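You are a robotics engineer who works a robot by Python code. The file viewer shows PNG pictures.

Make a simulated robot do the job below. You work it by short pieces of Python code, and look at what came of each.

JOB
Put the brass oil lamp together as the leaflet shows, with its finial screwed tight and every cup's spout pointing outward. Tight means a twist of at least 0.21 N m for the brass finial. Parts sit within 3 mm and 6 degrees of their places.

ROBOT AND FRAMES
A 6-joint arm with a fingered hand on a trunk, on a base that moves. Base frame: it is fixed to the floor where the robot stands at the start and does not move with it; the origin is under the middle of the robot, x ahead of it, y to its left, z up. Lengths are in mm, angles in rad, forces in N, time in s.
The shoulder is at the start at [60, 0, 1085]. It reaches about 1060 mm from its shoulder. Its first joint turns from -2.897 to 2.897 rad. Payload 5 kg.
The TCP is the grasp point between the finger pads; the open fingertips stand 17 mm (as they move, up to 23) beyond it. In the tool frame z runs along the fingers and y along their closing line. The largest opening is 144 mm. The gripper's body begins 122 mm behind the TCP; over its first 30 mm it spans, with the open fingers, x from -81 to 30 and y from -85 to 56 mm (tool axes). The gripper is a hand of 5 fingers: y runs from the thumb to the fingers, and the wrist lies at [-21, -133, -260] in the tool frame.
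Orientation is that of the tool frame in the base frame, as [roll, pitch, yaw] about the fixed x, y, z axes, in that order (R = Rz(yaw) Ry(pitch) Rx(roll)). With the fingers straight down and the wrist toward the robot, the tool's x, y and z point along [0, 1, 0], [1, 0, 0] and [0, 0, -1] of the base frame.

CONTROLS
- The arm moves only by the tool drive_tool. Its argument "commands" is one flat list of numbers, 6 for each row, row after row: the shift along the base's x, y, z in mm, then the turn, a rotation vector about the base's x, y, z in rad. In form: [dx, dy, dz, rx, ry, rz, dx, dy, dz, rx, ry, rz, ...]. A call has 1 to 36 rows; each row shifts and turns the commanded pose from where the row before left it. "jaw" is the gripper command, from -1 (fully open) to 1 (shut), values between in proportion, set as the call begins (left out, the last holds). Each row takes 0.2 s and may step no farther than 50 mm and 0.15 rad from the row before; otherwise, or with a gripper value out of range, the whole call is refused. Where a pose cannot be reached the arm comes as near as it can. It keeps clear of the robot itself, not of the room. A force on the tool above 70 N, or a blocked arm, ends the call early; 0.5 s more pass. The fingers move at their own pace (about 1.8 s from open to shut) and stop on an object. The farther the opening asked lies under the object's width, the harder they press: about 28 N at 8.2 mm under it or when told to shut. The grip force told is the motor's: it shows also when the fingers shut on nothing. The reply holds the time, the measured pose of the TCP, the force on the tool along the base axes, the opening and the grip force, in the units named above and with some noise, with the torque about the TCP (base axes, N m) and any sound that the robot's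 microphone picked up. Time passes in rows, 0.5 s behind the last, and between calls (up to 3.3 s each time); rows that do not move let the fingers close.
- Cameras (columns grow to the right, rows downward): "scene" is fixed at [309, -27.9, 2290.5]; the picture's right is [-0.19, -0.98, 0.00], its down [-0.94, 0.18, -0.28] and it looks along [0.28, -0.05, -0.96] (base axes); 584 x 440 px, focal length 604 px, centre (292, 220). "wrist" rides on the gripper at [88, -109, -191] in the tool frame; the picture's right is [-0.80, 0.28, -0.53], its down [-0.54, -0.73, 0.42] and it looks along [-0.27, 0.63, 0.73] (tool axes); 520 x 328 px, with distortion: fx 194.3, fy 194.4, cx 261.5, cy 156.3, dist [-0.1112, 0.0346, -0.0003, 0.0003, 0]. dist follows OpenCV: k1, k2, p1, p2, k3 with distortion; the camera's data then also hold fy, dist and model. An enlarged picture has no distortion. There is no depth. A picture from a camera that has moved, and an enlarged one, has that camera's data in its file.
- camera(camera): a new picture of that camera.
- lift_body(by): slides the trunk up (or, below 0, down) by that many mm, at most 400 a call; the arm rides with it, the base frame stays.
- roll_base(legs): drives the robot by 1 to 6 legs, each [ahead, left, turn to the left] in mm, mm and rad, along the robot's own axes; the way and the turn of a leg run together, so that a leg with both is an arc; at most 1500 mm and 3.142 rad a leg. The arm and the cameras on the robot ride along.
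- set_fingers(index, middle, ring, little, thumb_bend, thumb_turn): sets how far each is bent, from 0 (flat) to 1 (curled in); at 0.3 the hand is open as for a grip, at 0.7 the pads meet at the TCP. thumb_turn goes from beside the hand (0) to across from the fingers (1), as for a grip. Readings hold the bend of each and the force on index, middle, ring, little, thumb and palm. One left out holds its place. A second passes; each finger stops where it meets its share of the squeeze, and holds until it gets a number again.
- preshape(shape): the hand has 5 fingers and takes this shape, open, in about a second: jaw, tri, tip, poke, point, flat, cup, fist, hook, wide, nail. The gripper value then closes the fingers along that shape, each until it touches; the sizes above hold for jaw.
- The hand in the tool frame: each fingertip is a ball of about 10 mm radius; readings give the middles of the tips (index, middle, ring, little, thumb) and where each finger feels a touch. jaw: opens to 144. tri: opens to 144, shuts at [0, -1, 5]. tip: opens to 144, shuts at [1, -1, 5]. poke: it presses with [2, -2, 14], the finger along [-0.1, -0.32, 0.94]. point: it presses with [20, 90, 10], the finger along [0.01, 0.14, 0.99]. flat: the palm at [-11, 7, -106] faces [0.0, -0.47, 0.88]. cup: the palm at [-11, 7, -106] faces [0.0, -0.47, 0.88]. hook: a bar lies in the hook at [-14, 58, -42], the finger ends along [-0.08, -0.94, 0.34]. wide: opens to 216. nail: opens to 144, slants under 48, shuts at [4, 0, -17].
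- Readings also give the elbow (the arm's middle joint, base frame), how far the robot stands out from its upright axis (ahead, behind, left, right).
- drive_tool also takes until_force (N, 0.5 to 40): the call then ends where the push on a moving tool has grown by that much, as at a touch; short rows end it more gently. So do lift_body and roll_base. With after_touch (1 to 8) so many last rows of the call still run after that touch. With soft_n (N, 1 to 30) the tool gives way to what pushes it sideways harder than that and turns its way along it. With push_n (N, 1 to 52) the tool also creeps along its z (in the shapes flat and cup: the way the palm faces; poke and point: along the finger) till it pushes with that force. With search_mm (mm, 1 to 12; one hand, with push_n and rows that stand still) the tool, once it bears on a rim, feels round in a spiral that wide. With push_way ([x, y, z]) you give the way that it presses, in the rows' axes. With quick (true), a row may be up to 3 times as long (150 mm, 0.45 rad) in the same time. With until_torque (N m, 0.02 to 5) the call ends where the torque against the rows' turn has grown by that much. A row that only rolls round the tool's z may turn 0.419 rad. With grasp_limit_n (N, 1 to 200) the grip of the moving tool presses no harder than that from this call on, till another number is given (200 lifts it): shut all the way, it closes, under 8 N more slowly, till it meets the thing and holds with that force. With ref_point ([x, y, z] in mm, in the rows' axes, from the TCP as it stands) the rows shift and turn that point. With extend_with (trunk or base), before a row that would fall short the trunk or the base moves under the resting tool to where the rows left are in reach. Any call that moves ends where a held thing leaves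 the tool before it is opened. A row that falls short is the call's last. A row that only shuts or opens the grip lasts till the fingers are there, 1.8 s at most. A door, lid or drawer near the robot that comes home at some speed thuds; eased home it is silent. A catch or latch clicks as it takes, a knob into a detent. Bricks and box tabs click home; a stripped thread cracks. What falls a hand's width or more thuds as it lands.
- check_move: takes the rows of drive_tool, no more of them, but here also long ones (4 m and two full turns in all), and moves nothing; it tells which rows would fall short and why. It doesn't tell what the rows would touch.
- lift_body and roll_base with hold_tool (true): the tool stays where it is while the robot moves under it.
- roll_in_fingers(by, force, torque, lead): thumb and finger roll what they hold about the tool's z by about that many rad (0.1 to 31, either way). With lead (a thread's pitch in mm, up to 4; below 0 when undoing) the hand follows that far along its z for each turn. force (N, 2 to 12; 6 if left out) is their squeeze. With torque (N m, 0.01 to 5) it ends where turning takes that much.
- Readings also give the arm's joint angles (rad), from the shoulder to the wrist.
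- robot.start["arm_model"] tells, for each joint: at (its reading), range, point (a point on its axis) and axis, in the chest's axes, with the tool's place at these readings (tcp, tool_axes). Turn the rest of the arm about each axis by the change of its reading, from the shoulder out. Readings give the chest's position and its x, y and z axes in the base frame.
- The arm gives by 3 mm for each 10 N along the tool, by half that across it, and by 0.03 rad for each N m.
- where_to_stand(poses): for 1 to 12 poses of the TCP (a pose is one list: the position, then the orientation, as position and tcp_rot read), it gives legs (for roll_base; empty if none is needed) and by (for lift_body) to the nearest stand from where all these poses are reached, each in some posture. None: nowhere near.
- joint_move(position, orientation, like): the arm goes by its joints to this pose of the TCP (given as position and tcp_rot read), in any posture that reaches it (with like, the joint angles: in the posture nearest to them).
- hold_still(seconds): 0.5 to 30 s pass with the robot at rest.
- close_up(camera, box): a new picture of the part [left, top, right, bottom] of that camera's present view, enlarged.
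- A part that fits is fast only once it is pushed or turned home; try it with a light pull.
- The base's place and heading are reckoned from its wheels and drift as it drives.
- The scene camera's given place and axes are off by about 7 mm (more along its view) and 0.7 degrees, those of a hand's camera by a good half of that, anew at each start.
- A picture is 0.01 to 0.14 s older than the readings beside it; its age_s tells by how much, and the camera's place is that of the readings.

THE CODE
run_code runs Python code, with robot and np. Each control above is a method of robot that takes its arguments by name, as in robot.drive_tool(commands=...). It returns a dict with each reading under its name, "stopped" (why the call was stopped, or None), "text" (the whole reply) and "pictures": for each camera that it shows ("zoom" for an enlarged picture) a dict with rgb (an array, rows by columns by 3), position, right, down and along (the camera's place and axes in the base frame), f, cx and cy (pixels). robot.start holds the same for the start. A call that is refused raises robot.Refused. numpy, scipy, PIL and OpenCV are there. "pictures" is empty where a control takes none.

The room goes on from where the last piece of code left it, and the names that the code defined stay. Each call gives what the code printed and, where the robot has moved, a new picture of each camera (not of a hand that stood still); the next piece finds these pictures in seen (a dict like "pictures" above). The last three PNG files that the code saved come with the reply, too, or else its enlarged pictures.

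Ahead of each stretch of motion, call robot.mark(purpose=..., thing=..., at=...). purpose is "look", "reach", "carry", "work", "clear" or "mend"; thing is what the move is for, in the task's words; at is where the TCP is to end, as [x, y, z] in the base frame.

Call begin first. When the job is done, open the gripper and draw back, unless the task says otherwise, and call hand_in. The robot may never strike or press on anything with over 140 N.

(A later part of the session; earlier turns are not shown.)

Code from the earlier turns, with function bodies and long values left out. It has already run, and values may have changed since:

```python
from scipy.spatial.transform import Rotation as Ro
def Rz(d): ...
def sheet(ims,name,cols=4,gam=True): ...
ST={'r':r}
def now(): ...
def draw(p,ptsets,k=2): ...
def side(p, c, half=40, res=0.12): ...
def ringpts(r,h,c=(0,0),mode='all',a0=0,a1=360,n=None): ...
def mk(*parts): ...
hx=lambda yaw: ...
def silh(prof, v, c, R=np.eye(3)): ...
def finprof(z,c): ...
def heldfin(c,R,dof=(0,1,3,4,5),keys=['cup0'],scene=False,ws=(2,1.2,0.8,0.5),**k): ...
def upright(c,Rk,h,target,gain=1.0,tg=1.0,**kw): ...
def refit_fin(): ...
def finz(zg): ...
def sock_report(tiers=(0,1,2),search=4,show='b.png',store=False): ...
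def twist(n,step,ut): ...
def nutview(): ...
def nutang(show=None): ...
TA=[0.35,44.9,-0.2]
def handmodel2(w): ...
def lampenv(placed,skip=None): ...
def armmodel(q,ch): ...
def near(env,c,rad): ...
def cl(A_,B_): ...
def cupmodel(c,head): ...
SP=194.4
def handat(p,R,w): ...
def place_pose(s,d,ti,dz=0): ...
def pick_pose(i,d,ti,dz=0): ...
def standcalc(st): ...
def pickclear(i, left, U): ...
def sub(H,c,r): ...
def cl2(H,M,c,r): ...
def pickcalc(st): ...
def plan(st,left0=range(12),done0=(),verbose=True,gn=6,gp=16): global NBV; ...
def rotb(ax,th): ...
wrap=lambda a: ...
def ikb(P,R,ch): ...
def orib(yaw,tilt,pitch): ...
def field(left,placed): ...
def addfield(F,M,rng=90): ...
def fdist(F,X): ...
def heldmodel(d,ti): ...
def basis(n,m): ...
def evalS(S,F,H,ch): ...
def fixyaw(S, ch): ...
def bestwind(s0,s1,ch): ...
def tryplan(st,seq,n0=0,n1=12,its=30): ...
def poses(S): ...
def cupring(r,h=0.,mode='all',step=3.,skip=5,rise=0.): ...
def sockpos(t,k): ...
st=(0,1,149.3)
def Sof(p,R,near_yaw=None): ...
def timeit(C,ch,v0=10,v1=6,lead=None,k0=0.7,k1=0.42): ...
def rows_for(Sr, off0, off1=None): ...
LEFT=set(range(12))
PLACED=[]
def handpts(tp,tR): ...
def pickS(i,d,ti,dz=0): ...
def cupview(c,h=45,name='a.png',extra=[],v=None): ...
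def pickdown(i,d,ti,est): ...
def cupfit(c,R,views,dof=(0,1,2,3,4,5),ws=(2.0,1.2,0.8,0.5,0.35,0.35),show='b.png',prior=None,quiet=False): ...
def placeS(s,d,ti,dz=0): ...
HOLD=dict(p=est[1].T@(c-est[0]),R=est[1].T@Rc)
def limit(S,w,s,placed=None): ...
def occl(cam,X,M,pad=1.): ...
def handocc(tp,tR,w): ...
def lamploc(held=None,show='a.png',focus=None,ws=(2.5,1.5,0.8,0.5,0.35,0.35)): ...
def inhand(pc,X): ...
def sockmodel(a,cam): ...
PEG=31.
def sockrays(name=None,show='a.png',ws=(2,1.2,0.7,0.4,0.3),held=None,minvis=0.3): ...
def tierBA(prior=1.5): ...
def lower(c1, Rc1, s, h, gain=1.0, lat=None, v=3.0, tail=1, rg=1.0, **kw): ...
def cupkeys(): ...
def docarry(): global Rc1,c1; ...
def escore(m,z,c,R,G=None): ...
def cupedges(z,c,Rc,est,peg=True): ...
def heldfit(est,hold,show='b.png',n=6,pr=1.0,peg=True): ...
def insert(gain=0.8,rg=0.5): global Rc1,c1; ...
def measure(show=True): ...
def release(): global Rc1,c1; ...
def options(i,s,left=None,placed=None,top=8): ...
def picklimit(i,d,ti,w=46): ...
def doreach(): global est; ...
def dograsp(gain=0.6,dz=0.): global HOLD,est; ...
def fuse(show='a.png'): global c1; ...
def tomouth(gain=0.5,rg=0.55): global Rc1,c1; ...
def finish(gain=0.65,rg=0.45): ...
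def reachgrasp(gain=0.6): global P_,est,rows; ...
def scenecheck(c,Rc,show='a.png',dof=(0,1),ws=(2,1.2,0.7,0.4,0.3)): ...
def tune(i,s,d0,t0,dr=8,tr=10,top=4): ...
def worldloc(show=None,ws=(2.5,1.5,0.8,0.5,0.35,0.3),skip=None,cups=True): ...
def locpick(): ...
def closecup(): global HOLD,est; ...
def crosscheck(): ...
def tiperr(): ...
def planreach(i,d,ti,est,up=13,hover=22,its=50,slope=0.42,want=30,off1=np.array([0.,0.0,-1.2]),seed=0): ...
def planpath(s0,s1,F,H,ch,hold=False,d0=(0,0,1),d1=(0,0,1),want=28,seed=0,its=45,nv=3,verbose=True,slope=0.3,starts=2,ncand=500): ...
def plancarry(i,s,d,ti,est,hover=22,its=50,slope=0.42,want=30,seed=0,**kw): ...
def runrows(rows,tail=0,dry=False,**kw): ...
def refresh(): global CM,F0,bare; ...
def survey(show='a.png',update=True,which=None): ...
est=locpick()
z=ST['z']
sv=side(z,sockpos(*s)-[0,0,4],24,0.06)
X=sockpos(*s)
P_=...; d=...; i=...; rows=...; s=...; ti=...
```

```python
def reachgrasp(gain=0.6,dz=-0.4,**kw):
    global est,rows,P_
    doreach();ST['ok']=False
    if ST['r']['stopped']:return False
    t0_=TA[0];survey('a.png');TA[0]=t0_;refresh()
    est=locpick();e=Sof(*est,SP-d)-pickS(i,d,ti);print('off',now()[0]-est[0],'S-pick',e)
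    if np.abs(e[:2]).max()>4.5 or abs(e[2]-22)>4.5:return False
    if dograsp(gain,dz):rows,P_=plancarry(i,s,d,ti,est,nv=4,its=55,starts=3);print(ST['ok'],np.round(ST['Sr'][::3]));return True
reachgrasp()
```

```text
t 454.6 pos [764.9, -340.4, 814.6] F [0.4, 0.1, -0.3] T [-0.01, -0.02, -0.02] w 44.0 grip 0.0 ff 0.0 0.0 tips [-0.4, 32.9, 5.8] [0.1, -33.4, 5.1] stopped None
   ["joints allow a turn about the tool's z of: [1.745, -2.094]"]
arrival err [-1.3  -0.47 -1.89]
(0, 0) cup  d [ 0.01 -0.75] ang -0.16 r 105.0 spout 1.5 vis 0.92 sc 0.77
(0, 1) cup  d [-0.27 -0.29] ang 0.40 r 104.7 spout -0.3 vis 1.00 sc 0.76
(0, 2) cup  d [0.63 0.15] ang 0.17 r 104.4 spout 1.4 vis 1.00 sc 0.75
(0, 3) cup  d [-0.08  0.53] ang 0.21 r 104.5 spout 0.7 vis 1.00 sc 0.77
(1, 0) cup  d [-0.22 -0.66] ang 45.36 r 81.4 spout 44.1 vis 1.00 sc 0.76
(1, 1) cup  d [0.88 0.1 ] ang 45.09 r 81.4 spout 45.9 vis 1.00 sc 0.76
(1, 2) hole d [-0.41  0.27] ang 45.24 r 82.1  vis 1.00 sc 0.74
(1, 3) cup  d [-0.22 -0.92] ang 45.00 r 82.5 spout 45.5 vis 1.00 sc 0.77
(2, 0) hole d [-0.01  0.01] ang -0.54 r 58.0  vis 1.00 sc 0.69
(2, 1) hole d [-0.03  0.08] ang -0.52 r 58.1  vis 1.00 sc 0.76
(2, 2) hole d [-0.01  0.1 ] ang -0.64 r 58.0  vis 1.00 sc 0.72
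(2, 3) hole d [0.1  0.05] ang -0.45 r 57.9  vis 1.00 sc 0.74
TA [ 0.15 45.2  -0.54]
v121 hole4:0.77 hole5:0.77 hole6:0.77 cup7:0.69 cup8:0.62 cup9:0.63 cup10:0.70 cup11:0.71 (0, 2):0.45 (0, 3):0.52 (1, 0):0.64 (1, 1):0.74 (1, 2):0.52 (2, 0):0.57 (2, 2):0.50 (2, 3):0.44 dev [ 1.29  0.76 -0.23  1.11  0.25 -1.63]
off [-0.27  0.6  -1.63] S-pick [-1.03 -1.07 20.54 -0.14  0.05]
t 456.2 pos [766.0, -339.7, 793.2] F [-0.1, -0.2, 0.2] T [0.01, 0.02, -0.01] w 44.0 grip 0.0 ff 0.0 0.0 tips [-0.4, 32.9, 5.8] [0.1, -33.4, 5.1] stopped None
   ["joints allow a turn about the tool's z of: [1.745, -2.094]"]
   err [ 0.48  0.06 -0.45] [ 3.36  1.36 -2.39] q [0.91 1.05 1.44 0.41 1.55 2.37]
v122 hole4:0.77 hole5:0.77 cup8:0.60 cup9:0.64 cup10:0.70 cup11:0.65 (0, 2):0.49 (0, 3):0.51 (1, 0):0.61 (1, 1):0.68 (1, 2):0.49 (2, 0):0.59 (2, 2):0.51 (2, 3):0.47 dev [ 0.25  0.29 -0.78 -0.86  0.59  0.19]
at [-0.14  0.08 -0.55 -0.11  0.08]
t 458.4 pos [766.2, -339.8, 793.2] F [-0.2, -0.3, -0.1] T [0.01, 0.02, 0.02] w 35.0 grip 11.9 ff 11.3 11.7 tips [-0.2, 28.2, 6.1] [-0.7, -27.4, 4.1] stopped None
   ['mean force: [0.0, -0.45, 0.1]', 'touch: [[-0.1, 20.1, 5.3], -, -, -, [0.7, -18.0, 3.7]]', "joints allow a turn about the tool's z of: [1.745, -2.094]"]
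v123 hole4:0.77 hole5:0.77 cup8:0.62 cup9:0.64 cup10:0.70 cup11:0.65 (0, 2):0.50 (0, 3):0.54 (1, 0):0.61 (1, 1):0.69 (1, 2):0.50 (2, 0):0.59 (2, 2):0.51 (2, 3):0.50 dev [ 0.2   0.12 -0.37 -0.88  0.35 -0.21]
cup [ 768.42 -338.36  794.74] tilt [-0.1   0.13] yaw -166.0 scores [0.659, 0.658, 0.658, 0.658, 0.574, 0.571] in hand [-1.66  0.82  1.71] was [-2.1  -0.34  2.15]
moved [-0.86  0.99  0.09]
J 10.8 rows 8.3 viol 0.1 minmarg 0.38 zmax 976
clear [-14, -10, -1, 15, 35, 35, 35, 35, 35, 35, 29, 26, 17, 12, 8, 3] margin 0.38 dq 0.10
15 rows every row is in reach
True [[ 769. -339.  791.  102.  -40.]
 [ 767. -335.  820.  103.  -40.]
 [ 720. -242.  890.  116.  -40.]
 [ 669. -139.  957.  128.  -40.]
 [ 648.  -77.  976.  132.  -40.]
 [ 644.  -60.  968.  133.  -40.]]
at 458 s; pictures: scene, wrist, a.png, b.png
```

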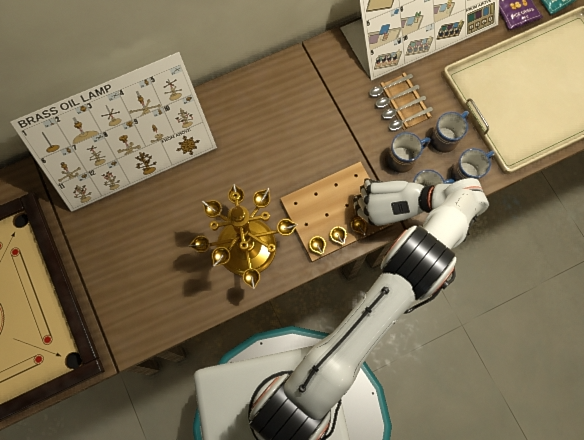

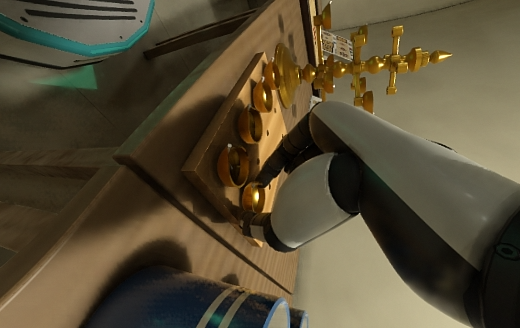

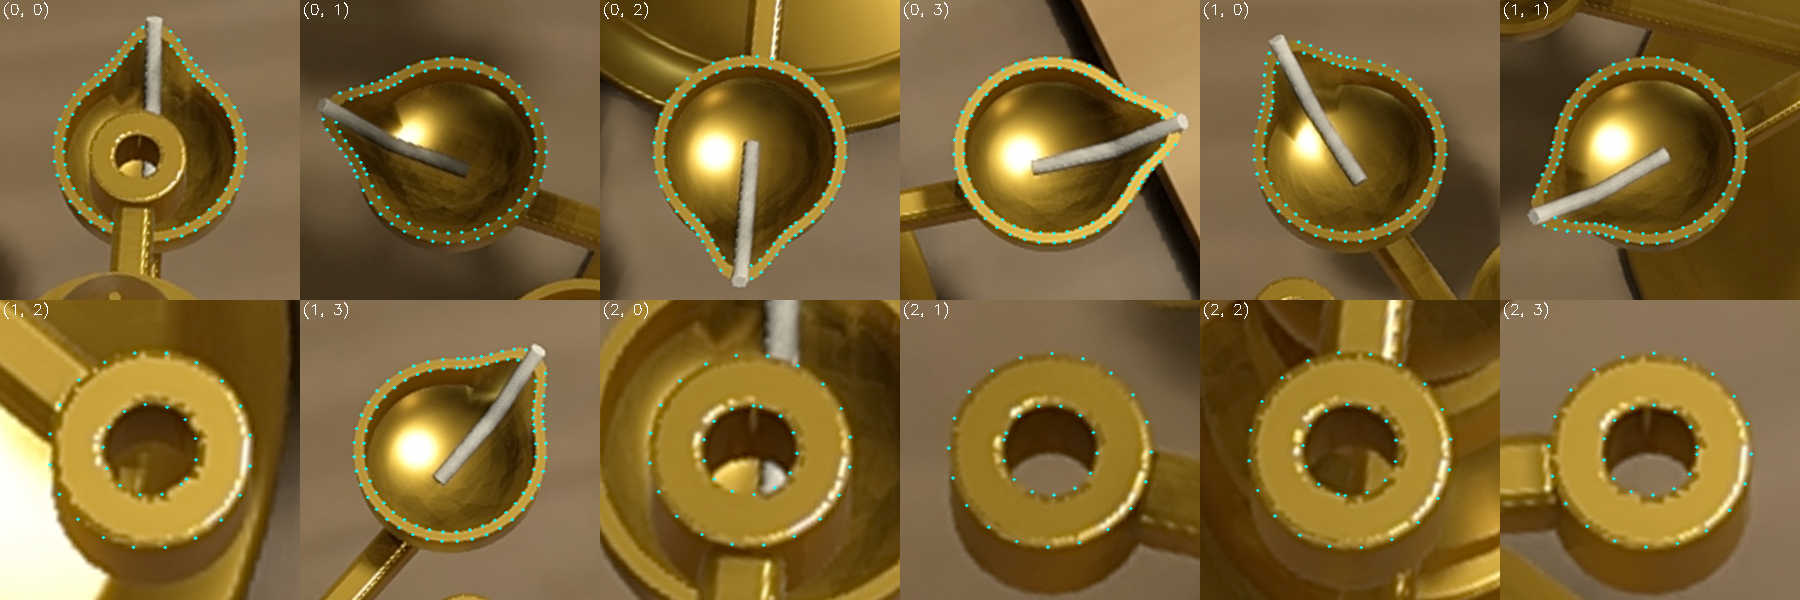

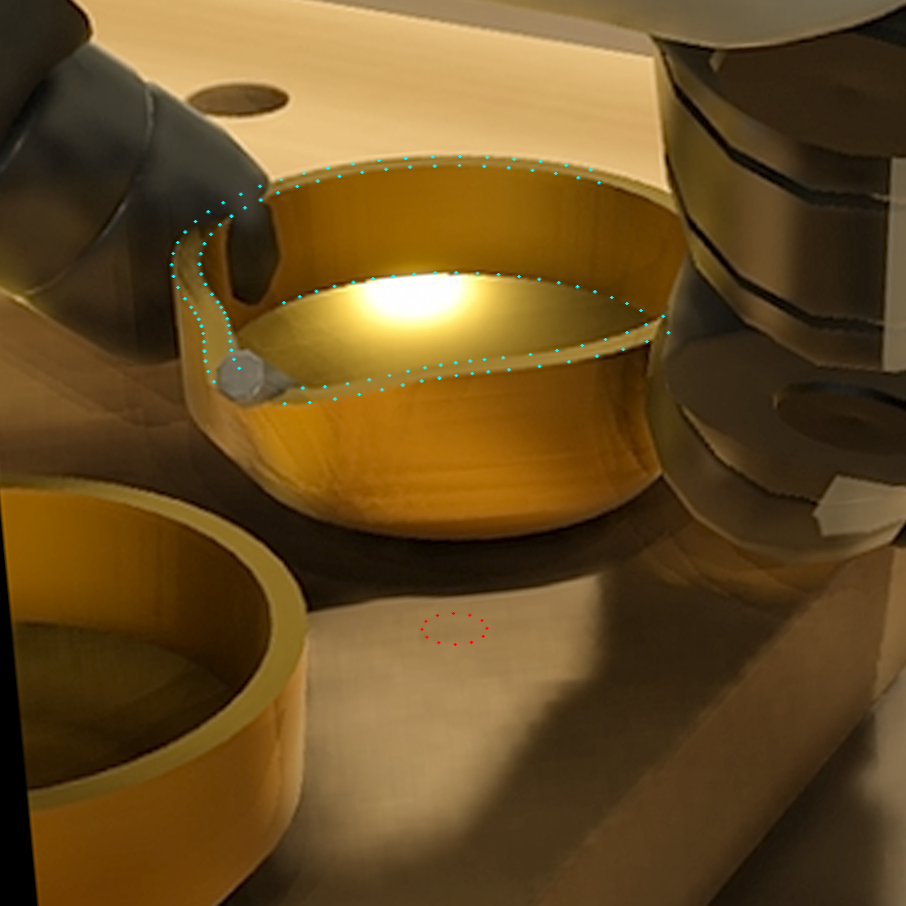

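```python
if ST['ok']:docarry();fuse('c.png');crosscheck()
```

```text
t 462.7 pos [640.6, -61.2, 972.0] F [0.1, -0.1, -0.7] T [0.0, 0.03, 0.01] w 35.0 grip 11.7 ff 11.6 11.6 tips [-0.2, 28.2, 6.1] [-0.7, -27.4, 4.1] stopped None
   ['mean force: [-0.11, -0.16, -0.5]', 'touch: [[0.3, 20.9, 4.9], -, -, -, [-0.2, -19.1, 4.6]]', "joints allow a turn about the tool's z of: [1.571, -1.745]"]
arrival err [-1.24  0.62  1.34] [ 217.8  -28.  1165.1]
v124 [(0, 0), (0, 1), (0, 2), (0, 3), (1, 2), (1, 3), (2, 0)] dev [ 0.3  -0.03  0.55 -0.44 -0.08 -0.46]
cup [642.01 -59.13 973.08] tilt [-0.47  0.38] yaw -135.4 scores [0.544, 0.542, 0.54, 0.539, 0.498, 0.484] in hand [-1.84  0.86  1.6 ] was [-1.66  0.82  1.71]
off [-0.23  0.23 -1.11] tip-socket [-0.81  0.12  9.88] rim-socket [-1.06  0.33 40.88] spout err -0.6
scene: hidden
v125 hole0:0.77 hole4:0.77 cup8:0.73 (0, 0):0.33 (0, 1):0.31 (0, 2):0.52 (0, 3):0.52 (1, 2):0.58 (1, 3):0.47 (2, 0):0.52 dev [ 0.18  0.12  0.44  0.15  0.38 -0.51]
world - lamp tool estimate [ 0.   -0.07  0.02]
at 463 s; pictures: scene, wrist, a.png, b.png
```

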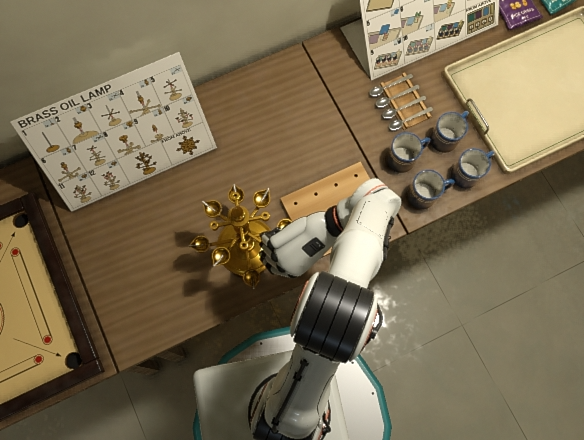

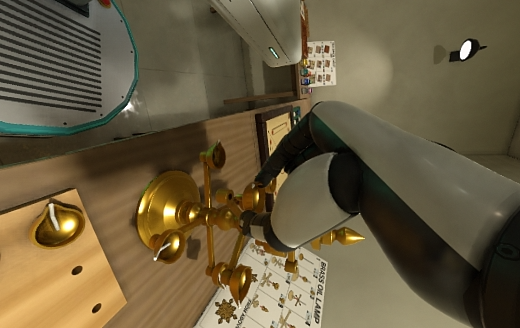

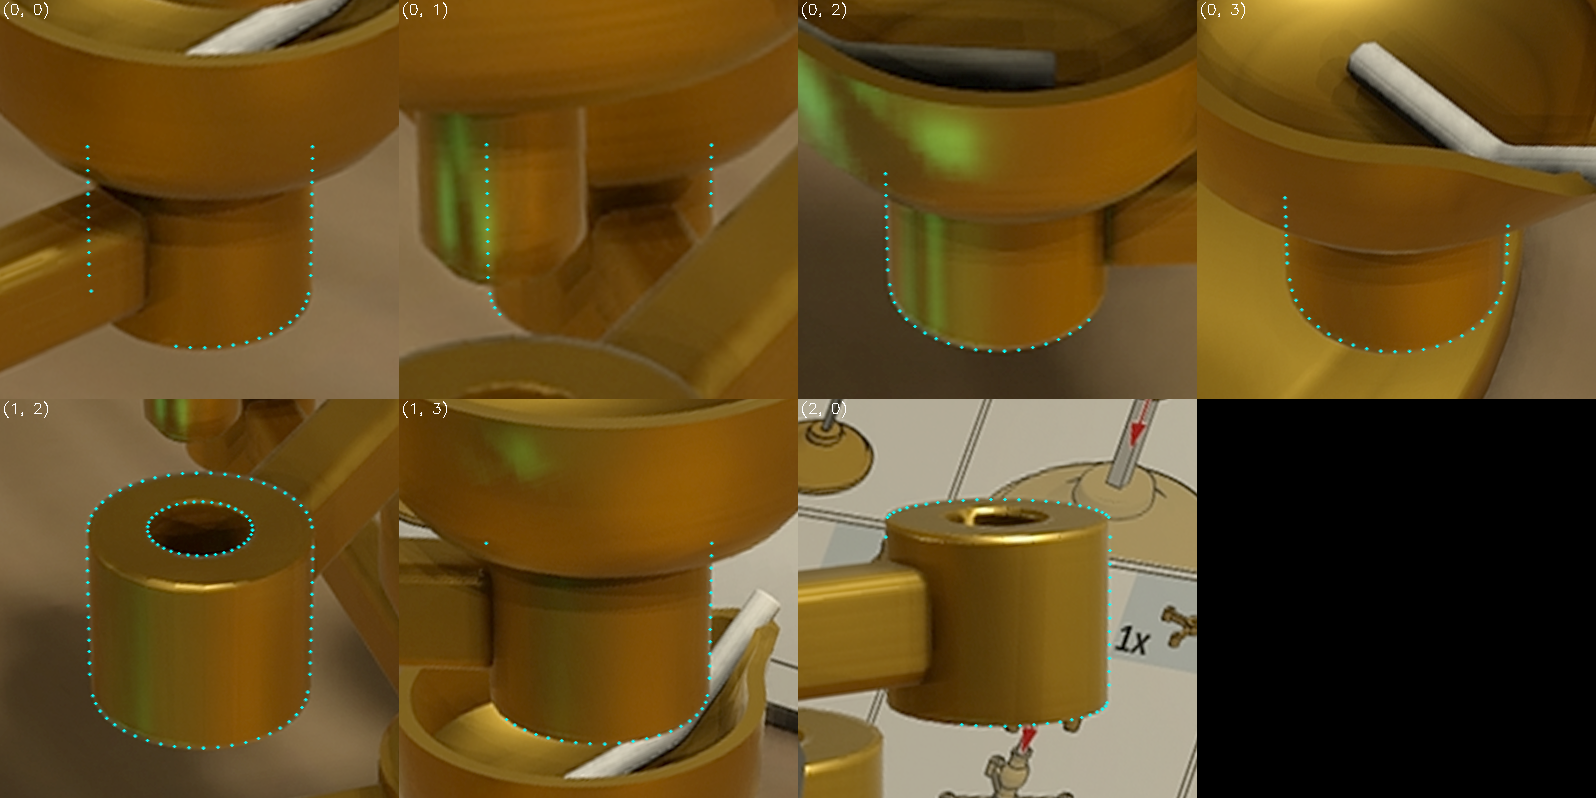

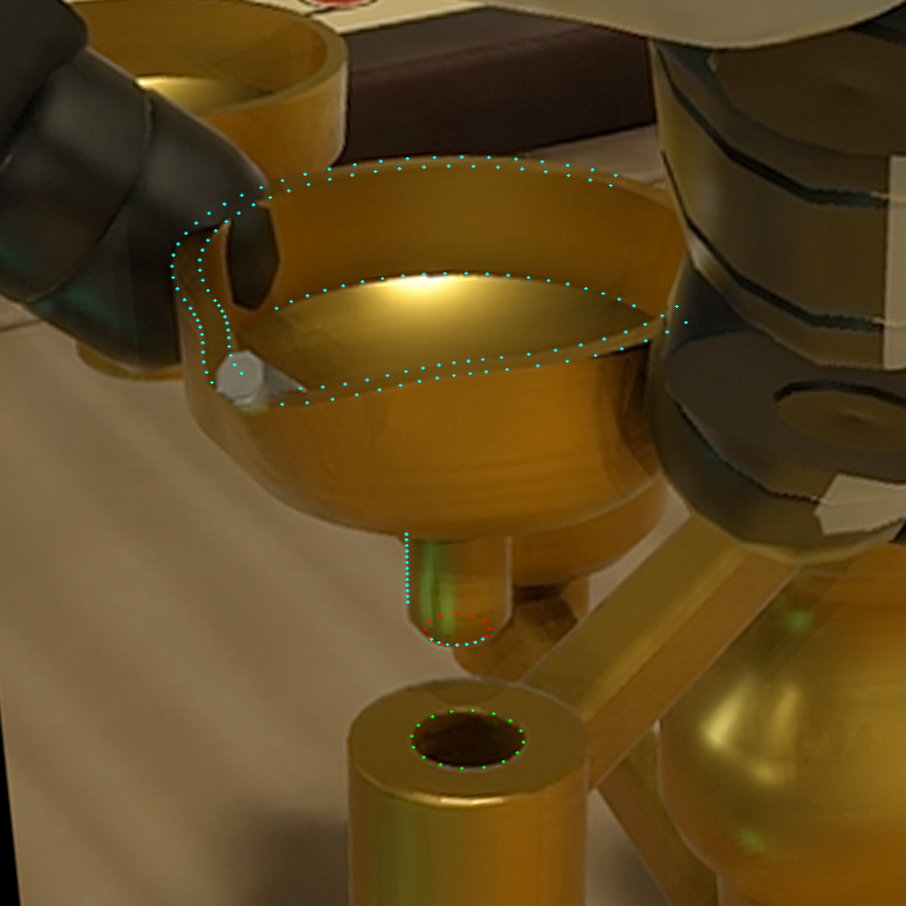

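```python
tomouth(0.5)
if not ST['r']['stopped'] and tiperr()<1.4 and finish():
    seq=plan(st,LEFT,PLACED)
    for s_ in[(2,0),(2,1),(2,2),(2,3)]:
        for j in sorted(LEFT):
            o=[a for a in options(j,s_,top=3) if a[0]>0.62]
            if o:print(s_,j,o)
```

```text
t 463.6 pos [641.1, -62.6, 962.4] F [-0.4, -0.4, -1.0] T [0.0, 0.0, -0.01] w 35.2 grip 12.4 ff 11.8 11.7 tips [0.2, 28.0, 4.1] [-0.5, -27.7, 3.8] stopped None
   ['touch: [[-0.3, 19.4, 4.5], -, -, -, [0.1, -19.4, 4.1]]', "joints allow a turn about the tool's z of: [1.571, -1.745]"]
v126 [(0, 0), (0, 2), (0, 3), (1, 2), (1, 3), (2, 0)] dev [ 0.81  0.63  0.69  0.62  1.   -0.23]
cup [643.17 -60.26 965.02] tilt [-0.34  0.61] yaw -134.7 scores [0.563, 0.562, 0.562, 0.562, 0.514, 0.474] in hand [-2.09  0.72  1.36] was [-1.75  0.84  1.66]
off [-0.76 -0.12 -2.32] tip-socket [ 0.28 -1.13  1.83] rim-socket [ 0.1  -0.8  32.82] spout err 0.1
scene: hidden
t 465.7 pos [641.3, -62.5, 948.4] F [-0.4, -0.2, -0.1] T [0.03, 0.01, -0.03] w 35.2 grip 11.8 ff 11.8 11.8 tips [0.2, 28.0, 4.1] [-0.5, -27.7, 3.8] stopped stopped in row 6: the force on the tool changed by as much as was asked; the commanded pose now lies on the row's line, as far along as the tool got
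   ['touch: [[-0.7, 20.1, 5.1], -, -, -, [-1.2, -18.7, 3.9]]', "joints allow a turn about the tool's z of: [1.745, -1.745]", "stopped in row 6: the force on the tool changed by as much as was asked; the commanded pose now lies on the row's line, as far along as the tool got"]
v127 [(0, 0), (0, 2), (0, 3), (1, 2), (1, 3), (2, 0)] dev [ 0.8   1.13  0.79  0.71  0.81 -0.8 ]
cup [642.74 -60.04 950.48] tilt [-0.75  0.42] yaw -134.3 scores [0.562, 0.562, 0.562, 0.504, 0.494, 0.492] in hand [-2.32  0.69  1.2 ] was [-1.92  0.78  1.51]
off [-0.06 -0.22 -1.49] tip-socket [  0.08  -0.81 -12.71] rim-socket [-0.33 -0.58 18.28] spout err 0.5
t 467.4 pos [641.4, -62.5, 948.5] F [0.6, 0.0, 0.6] T [0.0, -0.01, 0.01] w 46.0 grip 0.2 ff 0.1 0.1 tips [-0.5, 33.8, 5.9] [-0.5, -33.6, 3.7] stopped None
   ['mean force: [0.08, 0.26, -0.1]', "joints allow a turn about the tool's z of: [1.745, -1.745]"]
v128 [(0, 0), (0, 2), (0, 3), (1, 2), (1, 3), (2, 0)] dev [ 0.95  1.23  0.9   0.99  0.24 -0.4 ]
cup [643.   -60.14 950.5 ] tilt [0.13 0.19] yaw -134.3 scores [0.648, 0.648, 0.648, 0.648, 0.572, 0.54] in hand [-2.33  0.42  1.21] was [-2.12  0.74  1.35]
off [-0.01 -0.31 -1.41] tip-socket [ -0.15  -0.78 -12.7 ] rim-socket [-0.08 -0.68 18.3 ] spout err 0.5
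(0, 1, 149.3) cost 3.15
  cup 10 (2, 2) d -52 tilt 10 nb 7 kc 33 pc 11 m 0.34 0.47 [ 0.28  0.67  2.12 -1.47  0.85  2.66] [-0.41  0.17  2.1  -0.96  1.75  2.35]
  cup 9 (2, 0) d 60 tilt -20 nb 5 kc 73 pc 12 m 0.54 0.70 [ 0.68  0.91  1.6  -0.1   1.58  2.46] [-0.36  0.34  1.87 -1.19  1.51  1.22]
  cup 8 (2, 3) d 80 tilt -40 nb 30 kc 31 pc 23 m 0.59 0.41 [0.85 0.82 1.98 0.44 1.36 2.14] [ 0.27  0.64  1.51 -0.73  2.45  1.5 ]
  cup 11 (2, 1) d -80 tilt -10 nb 30 kc 22 pc 18 m 0.62 0.42 [ 0.4   0.73  1.95 -1.47  0.82  1.92] [-0.06  0.45  1.67 -0.38  2.02  2.58]
(2, 0) 8 [(0.67, 120, -30, 4, 17, 9, 0.24, 0.38)]
(2, 0) 9 [(0.64, 52, 0, 7, 18, 8, 0.24, 0.36)]
(2, 0) 10 [(0.81, -52, 10, 6, 32, 11, 0.34, 0.56), (0.64, 52, 0, 7, 91, 8, 0.33, 0.36)]
(2, 0) 11 [(0.81, -52, 10, 6, 41, 11, 0.44, 0.56), (0.74, 60, -20, 4, 14, 11, 0.69, 0.7), (0.67, 52, -20, 8, 14, 9, 0.68, 0.63)]
(2, 1) 8 [(0.67, 120, -30, 4, 17, 9, 0.24, 0.47)]
(2, 1) 10 [(0.8, -128, 18, 8, 61, 11, 0.26, 0.45)]
(2, 1) 11 [(0.81, -128, 10, 8, 17, 11, 0.31, 0.61), (0.77, -120, 18, 4, 19, 15, 0.37, 0.41)]
(2, 2) 10 [(0.81, -52, 10, 6, 32, 11, 0.34, 0.47)]
(2, 2) 11 [(0.81, -52, 10, 6, 41, 11, 0.44, 0.47)]
(2, 3) 8 [(0.67, 120, -30, 4, 17, 9, 0.24, 0.7)]
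(2, 3) 9 [(0.64, 52, 0, 7, 18, 8, 0.24, 0.77)]
(2, 3) 10 [(0.8, -128, 18, 8, 61, 11, 0.26, 0.42), (0.64, 52, 0, 7, 91, 8, 0.33, 0.77)]
(2, 3) 11 [(0.81, -128, 10, 8, 17, 11, 0.31, 0.33), (0.77, -120, 18, 4, 19, 15, 0.37, 0.35), (0.74, 60, -20, 4, 14, 11, 0.69, 0.65)]
at 467 s; pictures: scene, wrist, b.png
```

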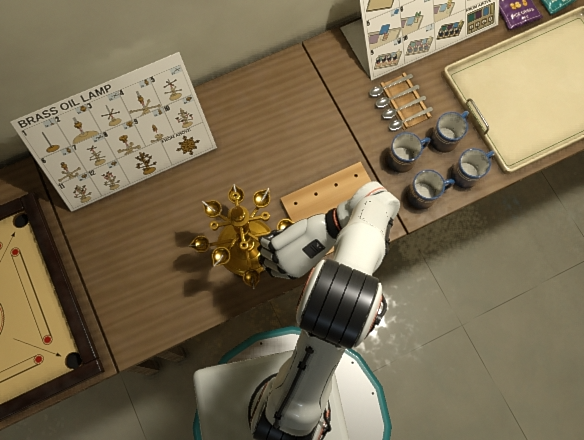

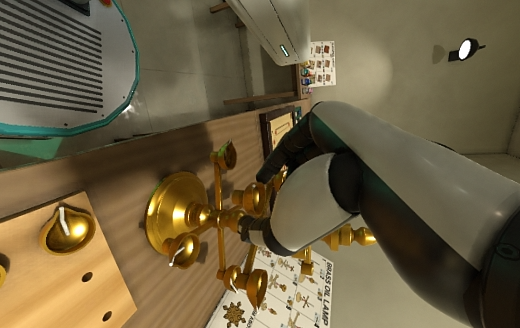

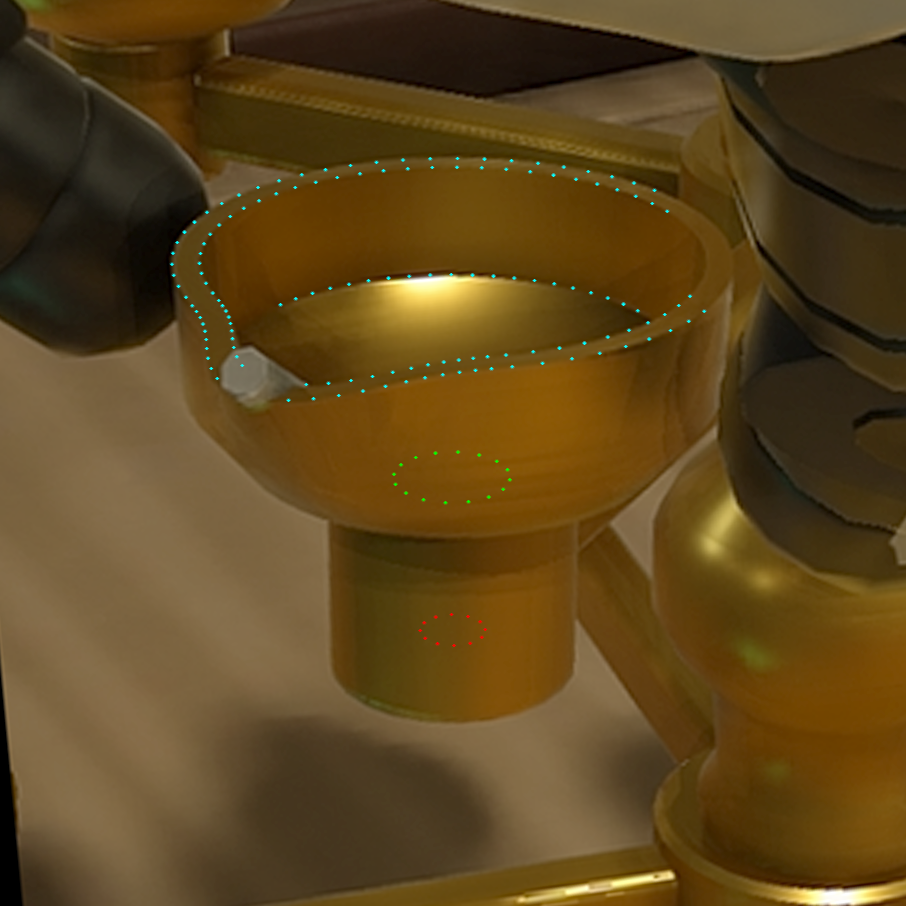

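```python
N=8;i,s=10,(2,2);d,ti=tune(i,s,-54,10,dr=8,tr=8)
rows,P_=planreach(i,d,ti,ST['est']);print(ST['ok'],np.round(ST['Sr'][::3]))
if ST['ok']:reachgrasp()
```

```text
10 (2, 2) [(0.912, -56, 7, 5.1, 34.8, 12.6, 0.42, 0.46), (0.907, -54, 10, 5.9, 30.5, 11.9, 0.32, 0.45), (0.905, -56, 5, 5.1, 38.7, 11.8, 0.48, 0.48), (0.865, -54, 7, 6.3, 34.3, 11.2, 0.44, 0.47)]
J 20.5 rows 18.1 viol 0.0 minmarg 0.38 zmax 988
clear [2, 3, 8, 18, 30, 34, 32, 32, 35, 35, 35, 35, 35, 35, 35, 35, 35, 35, 34, 27, 22, 18, 14, 12] margin 0.38 dq 0.13
23 rows every row is in reach
True [[ 644.  -60.  946.  133.  -40.]
 [ 639.  -65.  976.  136.  -39.]
 [ 622. -101.  980.  155.  -29.]
 [ 623. -142.  940.  176.  -19.]
 [ 637. -193.  901.  197.  -10.]
 [ 660. -248.  873.  219.   -2.]
 [ 683. -286.  843.  240.    5.]
 [ 691. -296.  822.  249.    7.]]
t 472.4 pos [691.6, -295.7, 815.6] F [0.3, 0.5, -0.3] T [0.01, 0.01, 0.02] w 46.0 grip 0.1 ff 0.1 0.0 tips [-0.2, 32.7, 6.2] [-0.5, -33.6, 3.7] stopped None
   ["joints allow a turn about the tool's z of: [2.269, -0.873]"]
arrival err [ 0.04  1.24 -1.89]
(0, 0) cup  d [ 0.   -0.75] ang -0.16 r 105.0 spout 1.7 vis 0.92 sc 0.77
(0, 1) cup  d [-0.29 -0.29] ang 0.41 r 104.7 spout -0.1 vis 1.00 sc 0.76
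(0, 2) cup  d [0.6  0.16] ang 0.16 r 104.4 spout 1.4 vis 0.96 sc 0.71
(1, 0) cup  d [-0.7 -0.2] ang 45.46 r 81.4 spout 44.1 vis 1.00 sc 0.76
(1, 1) cup  d [ 0.39 -0.39] ang 45.20 r 81.4 spout 45.9 vis 1.00 sc 0.76
(1, 3) cup  d [ 0.27 -0.41] ang 45.13 r 82.5 spout 45.5 vis 1.00 sc 0.77
(2, 0) hole d [-0.02  0.01] ang -0.53 r 58.0  vis 1.00 sc 0.68
(2, 1) hole d [-0.03  0.07] ang -0.51 r 58.1  vis 1.00 sc 0.76
(2, 2) hole d [-0.03  0.11] ang -0.64 r 58.0  vis 1.00 sc 0.75
(2, 3) hole d [0.07 0.09] ang -0.47 r 57.9  vis 1.00 sc 0.74
TA [ 0.14 45.26 -0.54]
v129 hole1:0.77 hole2:0.77 hole3:0.77 hole5:0.77 hole6:0.77 hole7:0.77 cup8:0.56 cup9:0.64 cup11:0.77 dev [-0.34  0.48  0.54  0.58  0.68 -0.91]
off [ 1.1   0.74 -1.41] S-pick [-1.06  0.5  20.32 -0.03 -0.02]
t 474.0 pos [692.2, -296.9, 797.2] F [-0.3, 0.5, -0.2] T [0.0, 0.01, 0.02] w 46.0 grip 0.0 ff 0.1 0.1 tips [-0.2, 32.7, 6.2] [-0.5, -33.6, 3.7] stopped None
   ["joints allow a turn about the tool's z of: [2.269, -0.873]"]
   err [-0.03 -0.9   2.32] [ 0.44  0.23 -0.6 ] q [ 0.28  0.66  2.12 -1.46  0.84  2.57]
v130 hole1:0.77 hole2:0.77 hole3:0.77 hole5:0.77 hole6:0.77 hole7:0.77 cup8:0.51 cup11:0.77 dev [ 0.11 -0.9  -0.2  -0.2   1.66 -0.27]
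at [-0.87 -0.2   0.14 -0.05  0.02]
t 476.1 pos [692.1, -296.9, 797.2] F [0.9, -0.3, 0.0] T [-0.01, 0.0, 0.02] w 35.9 grip 12.0 ff 11.1 11.1 tips [1.1, 26.8, 5.8] [-0.1, -28.5, 4.1] stopped None
   ['mean force: [0.03, 0.1, 0.14]', 'touch: [[1.7, 19.9, 4.6], -, -, -, [0.4, -20.6, 4.3]]', "joints allow a turn about the tool's z of: [2.269, -0.873]"]
v131 hole1:0.77 hole2:0.77 hole3:0.77 hole5:0.77 hole6:0.77 hole7:0.77 cup8:0.52 cup11:0.77 dev [ 0.03 -0.8  -0.32 -0.18  1.55 -0.48]
cup [ 692.21 -297.53  794.86] tilt [-0.11  0.9 ] yaw -164.9 scores [0.638, 0.638, 0.638, 0.638, 0.637, 0.637] in hand [1.41 0.02 2.18] was [ 1.39 -0.38  2.38]
moved [-0.14 -0.38  0.21]
J 12.6 rows 9.8 viol 0.0 minmarg 0.30 zmax 1053
clear [-13, -9, 0, 17, 31, 35, 35, 35, 35, 33, 35, 29, 24, 17, 13, 9, 5] margin 0.30 dq 0.13
16 rows every row is in reach
True [[ 691. -297.  792.  250.    7.]
 [ 690. -293.  823.  250.    7.]
 [ 661. -208.  914.  241.    7.]
 [ 631. -113. 1007.  238.    7.]
 [ 626.  -29. 1052.  235.    7.]
 [ 641.   -1. 1047.  235.    7.]]
at 476 s; pictures: scene, wrist, a.png, b.png
```

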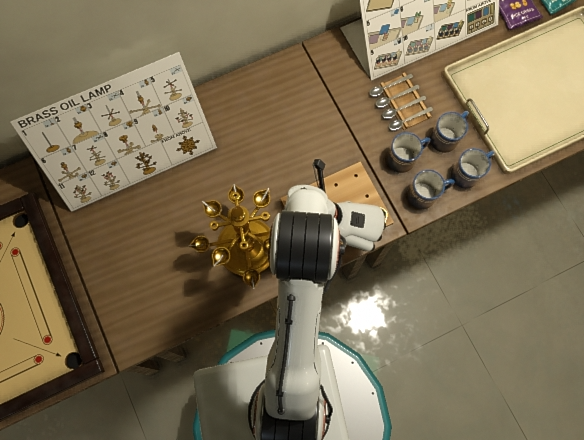

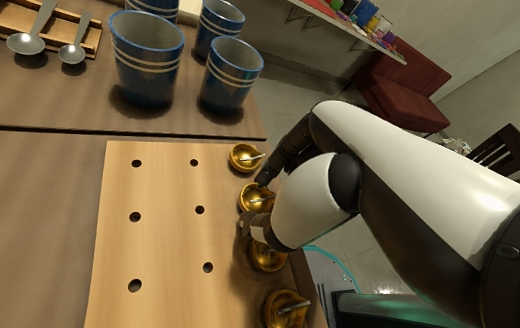

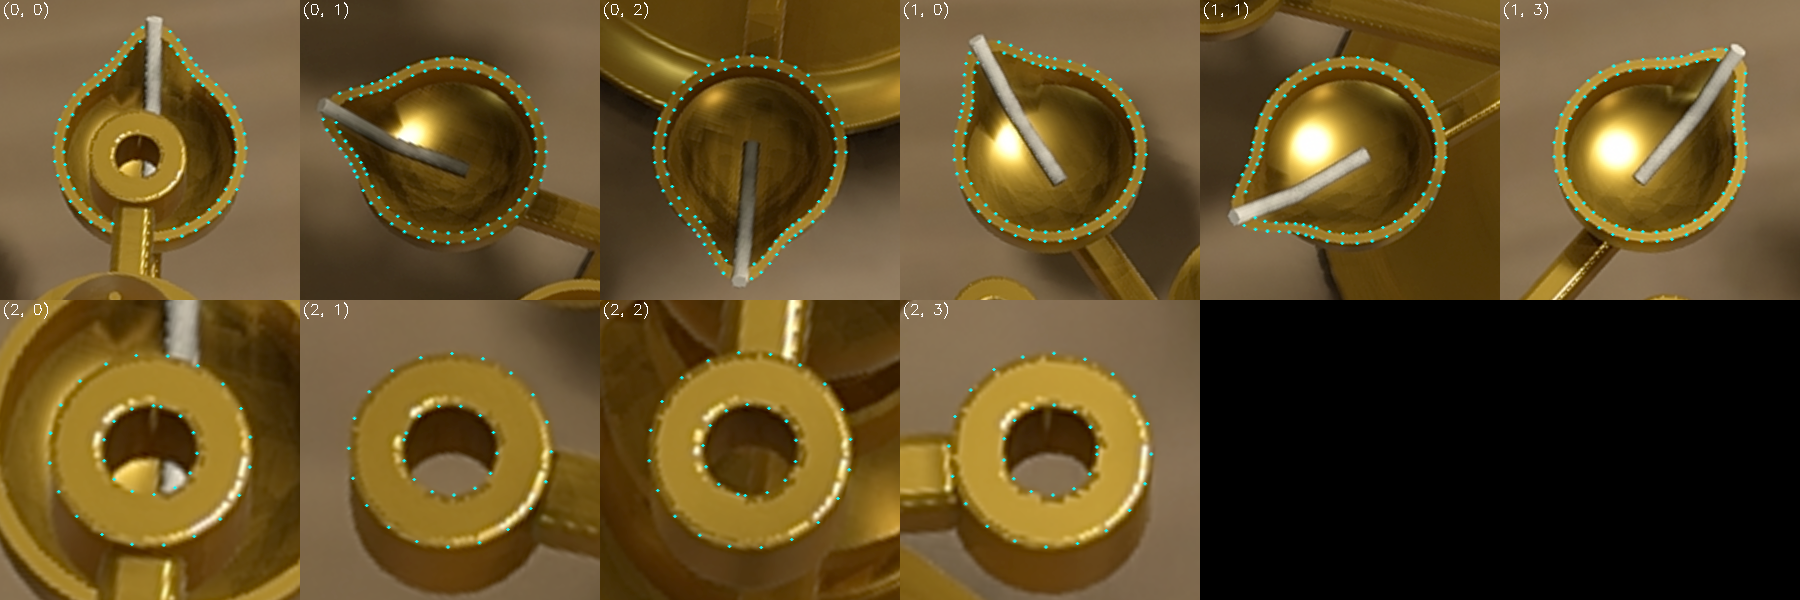

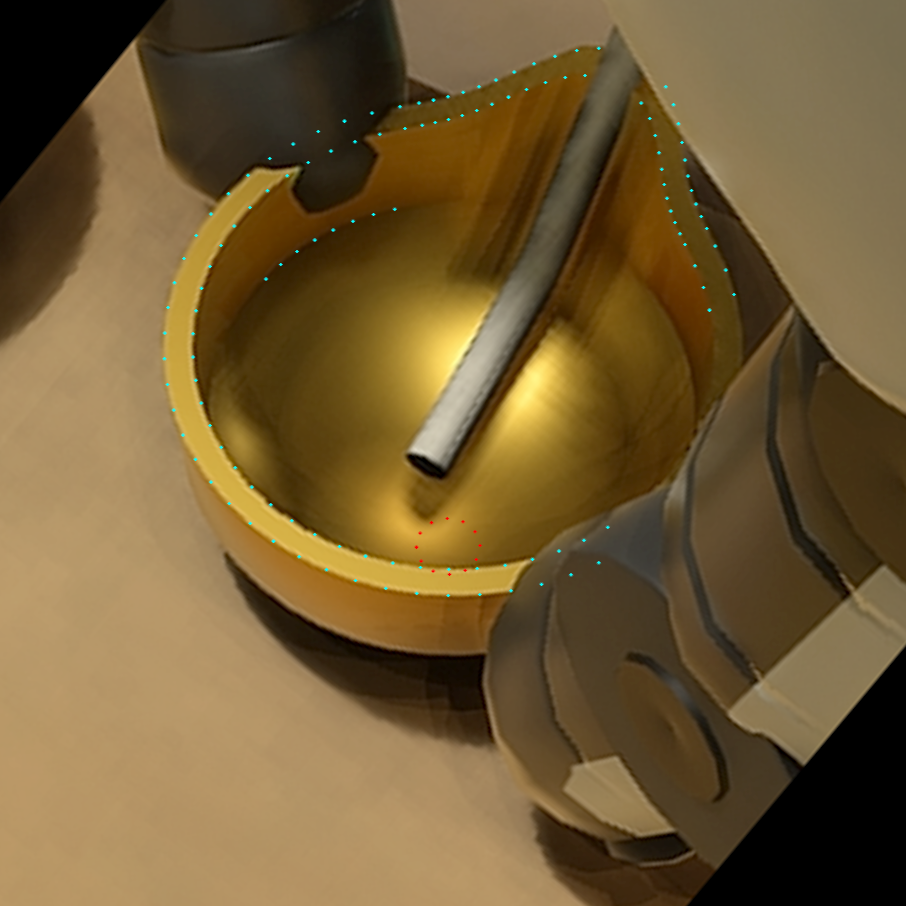

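```python
Rc_=est[1]@HOLD['R'];yw=np.degrees(np.arctan2(Rc_[1,0],Rc_[0,0]));BIAS=Ro.from_rotvec(0.7*Ro.from_matrix(Rc_.T@Rz(yw)).as_rotvec()).as_matrix()
def measure(show=True):
    est=lamploc(HOLD,show='a.png' if show==2 else None);ST['est']=est;low=(est[0]+est[1]@HOLD['p'])[2]-PEG<sockpos(*s)[2]-0.5
    c1,Rc1=heldfit(est,HOLD,show='b.png' if show else None,peg=not low)
    HOLD['p']=0.5*HOLD['p']+0.5*est[1].T@(c1-est[0]);HOLD['R']=est[1].T@Rc1;Rc1=Rc1@BIAS
    print('off',now()[0]-est[0],'tip-socket',c1-PEG*Rc1[:,2]-sockpos(*s),'rim-socket',c1-sockpos(*s),'spout err %.1f'%((np.degrees(np.arctan2(Rc1[1,0],Rc1[0,0]))-TA[s[0]]-90*s[1]+180)%360-180));return c1,Rc1
if ST['ok']:docarry();fuse('c.png');crosscheck()
```

```text
t 480.5 pos [644.9, 1.0, 1049.2] F [-0.2, 0.2, -0.1] T [-0.02, -0.02, 0.03] w 36.0 grip 11.9 ff 11.1 11.0 tips [1.1, 26.8, 5.8] [-0.1, -28.5, 4.1] stopped None
   ['mean force: [0.35, 0.0, -0.2]', 'touch: [[0.5, 20.5, 4.8], -, -, -, [0.4, -19.7, 4.4]]', "joints allow a turn about the tool's z of: [1.396, -1.396]"]
arrival err [1.94 0.39 0.66] [ 218.3  -26.4 1165.1]
Traceback (most recent call last):
  File "code140", line 5, in docarry
    c1,Rc1=measure(2)
           ~~~~~~~^^^
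  File "code178", line 3, in measure
    est=lamploc(HOLD,show='a.png' if show==2 else None);ST['est']=est;low=(est[0]+est[1]@HOLD['p'])[2]-PEG<sockpos(*s)[2]-0.5
  File "code131", line 10, in sockmodel
    parts.append(silh([(9.5,h) for h in np.linspace(-15,-1,13)],{'position':cam},X))
                 ~~~~^^^^^^^^^^^^^^^^^^^^^^^^^^^^^^^^^^^^^^^^^^^^^^^^^^^^^^^^^^^^^^
  File "code47", line 13, in silh
    P_=np.array([o[0] for o in out]);T_=np.array([o[1] for o in out]);return (P_,T_/np.linalg.norm(T_,axis=1)[:,None],T_*0,np.zeros(len(P_),int))
                                                                                    ~~~~~~~~~~~~~~^^^^^^^^^^^
numpy.exceptions.AxisError: axis 1 is out of bounds for array of dimension 1
at 480 s; pictures: scene, wrist
```

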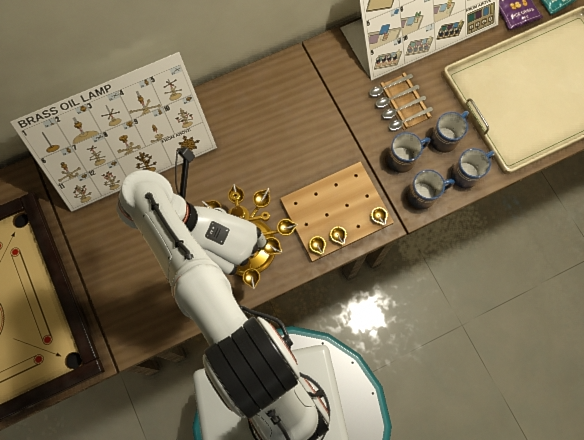

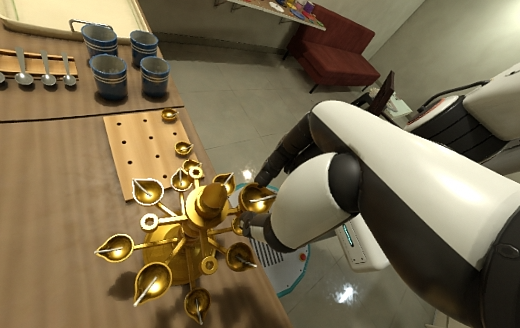

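```python
def sockmodel(a,cam):
    X=sockpos(*a);up=cam[2]>X[2];dn=cam[2]<X[2]-16;parts=[]
    if a not in PLACED:
        parts.append(ringpts(9.4,-0.05,mode='back' if up else 'front',n=48))
        if (cam[2]-X[2])/np.linalg.norm(cam-X)>0.25:parts+=[ringpts(4.4,0,n=36)]
    parts.append(ringpts(9.35,-15.9,mode='back' if dn else 'front',n=48))
    if np.linalg.norm((cam-X)[:2])>30:parts.append(silh([(9.5,h) for h in np.linspace(-15,-1,13)],{'position':cam},X))
    P_,T_,N_,M_=mk(*parts);P_=P_+X;ar=-hx(TA[a[0]]+90*a[1]);rel_=P_-X
    ok=~((rel_@ar>7.5)&(rel_[:,2]<-2))
    return P_[ok],T_[ok],N_[ok],M_[ok]
c1,Rc1=measure(2);fuse('c.png');crosscheck()
```

```text
v133 [(2, 0), (2, 1), (2, 3)] dev [ 1.12  0.23  0.36  0.83  1.18 -2.03]
cup [ 643.21   -0.29 1046.89] tilt [0.25 1.52] yaw 179.8 scores [0.601, 0.601, 0.601, 0.601, 0.601, 0.6] in hand [1.53 0.11 2.3 ] was [1.41 0.02 2.18]
off [3.06 0.11 0.22] tip-socket [ 0.28 -0.36  9.7 ] rim-socket [ 0.37  0.12 40.69] spout err 0.3
scene: hidden
v134 hole1:0.77 hole2:0.77 hole3:0.77 hole4:0.77 hole5:0.77 hole6:0.77 hole7:0.77 cup8:0.76 cup9:0.77 hole10:0.77 cup11:0.77 (2, 0):0.61 (2, 1):0.59 (2, 3):0.59 dev [ 1.05  0.3   0.2   0.71  1.9  -0.62]
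world - lamp tool estimate [0.05 0.16 0.09]
at 480 s; pictures: a.png, b.png
```

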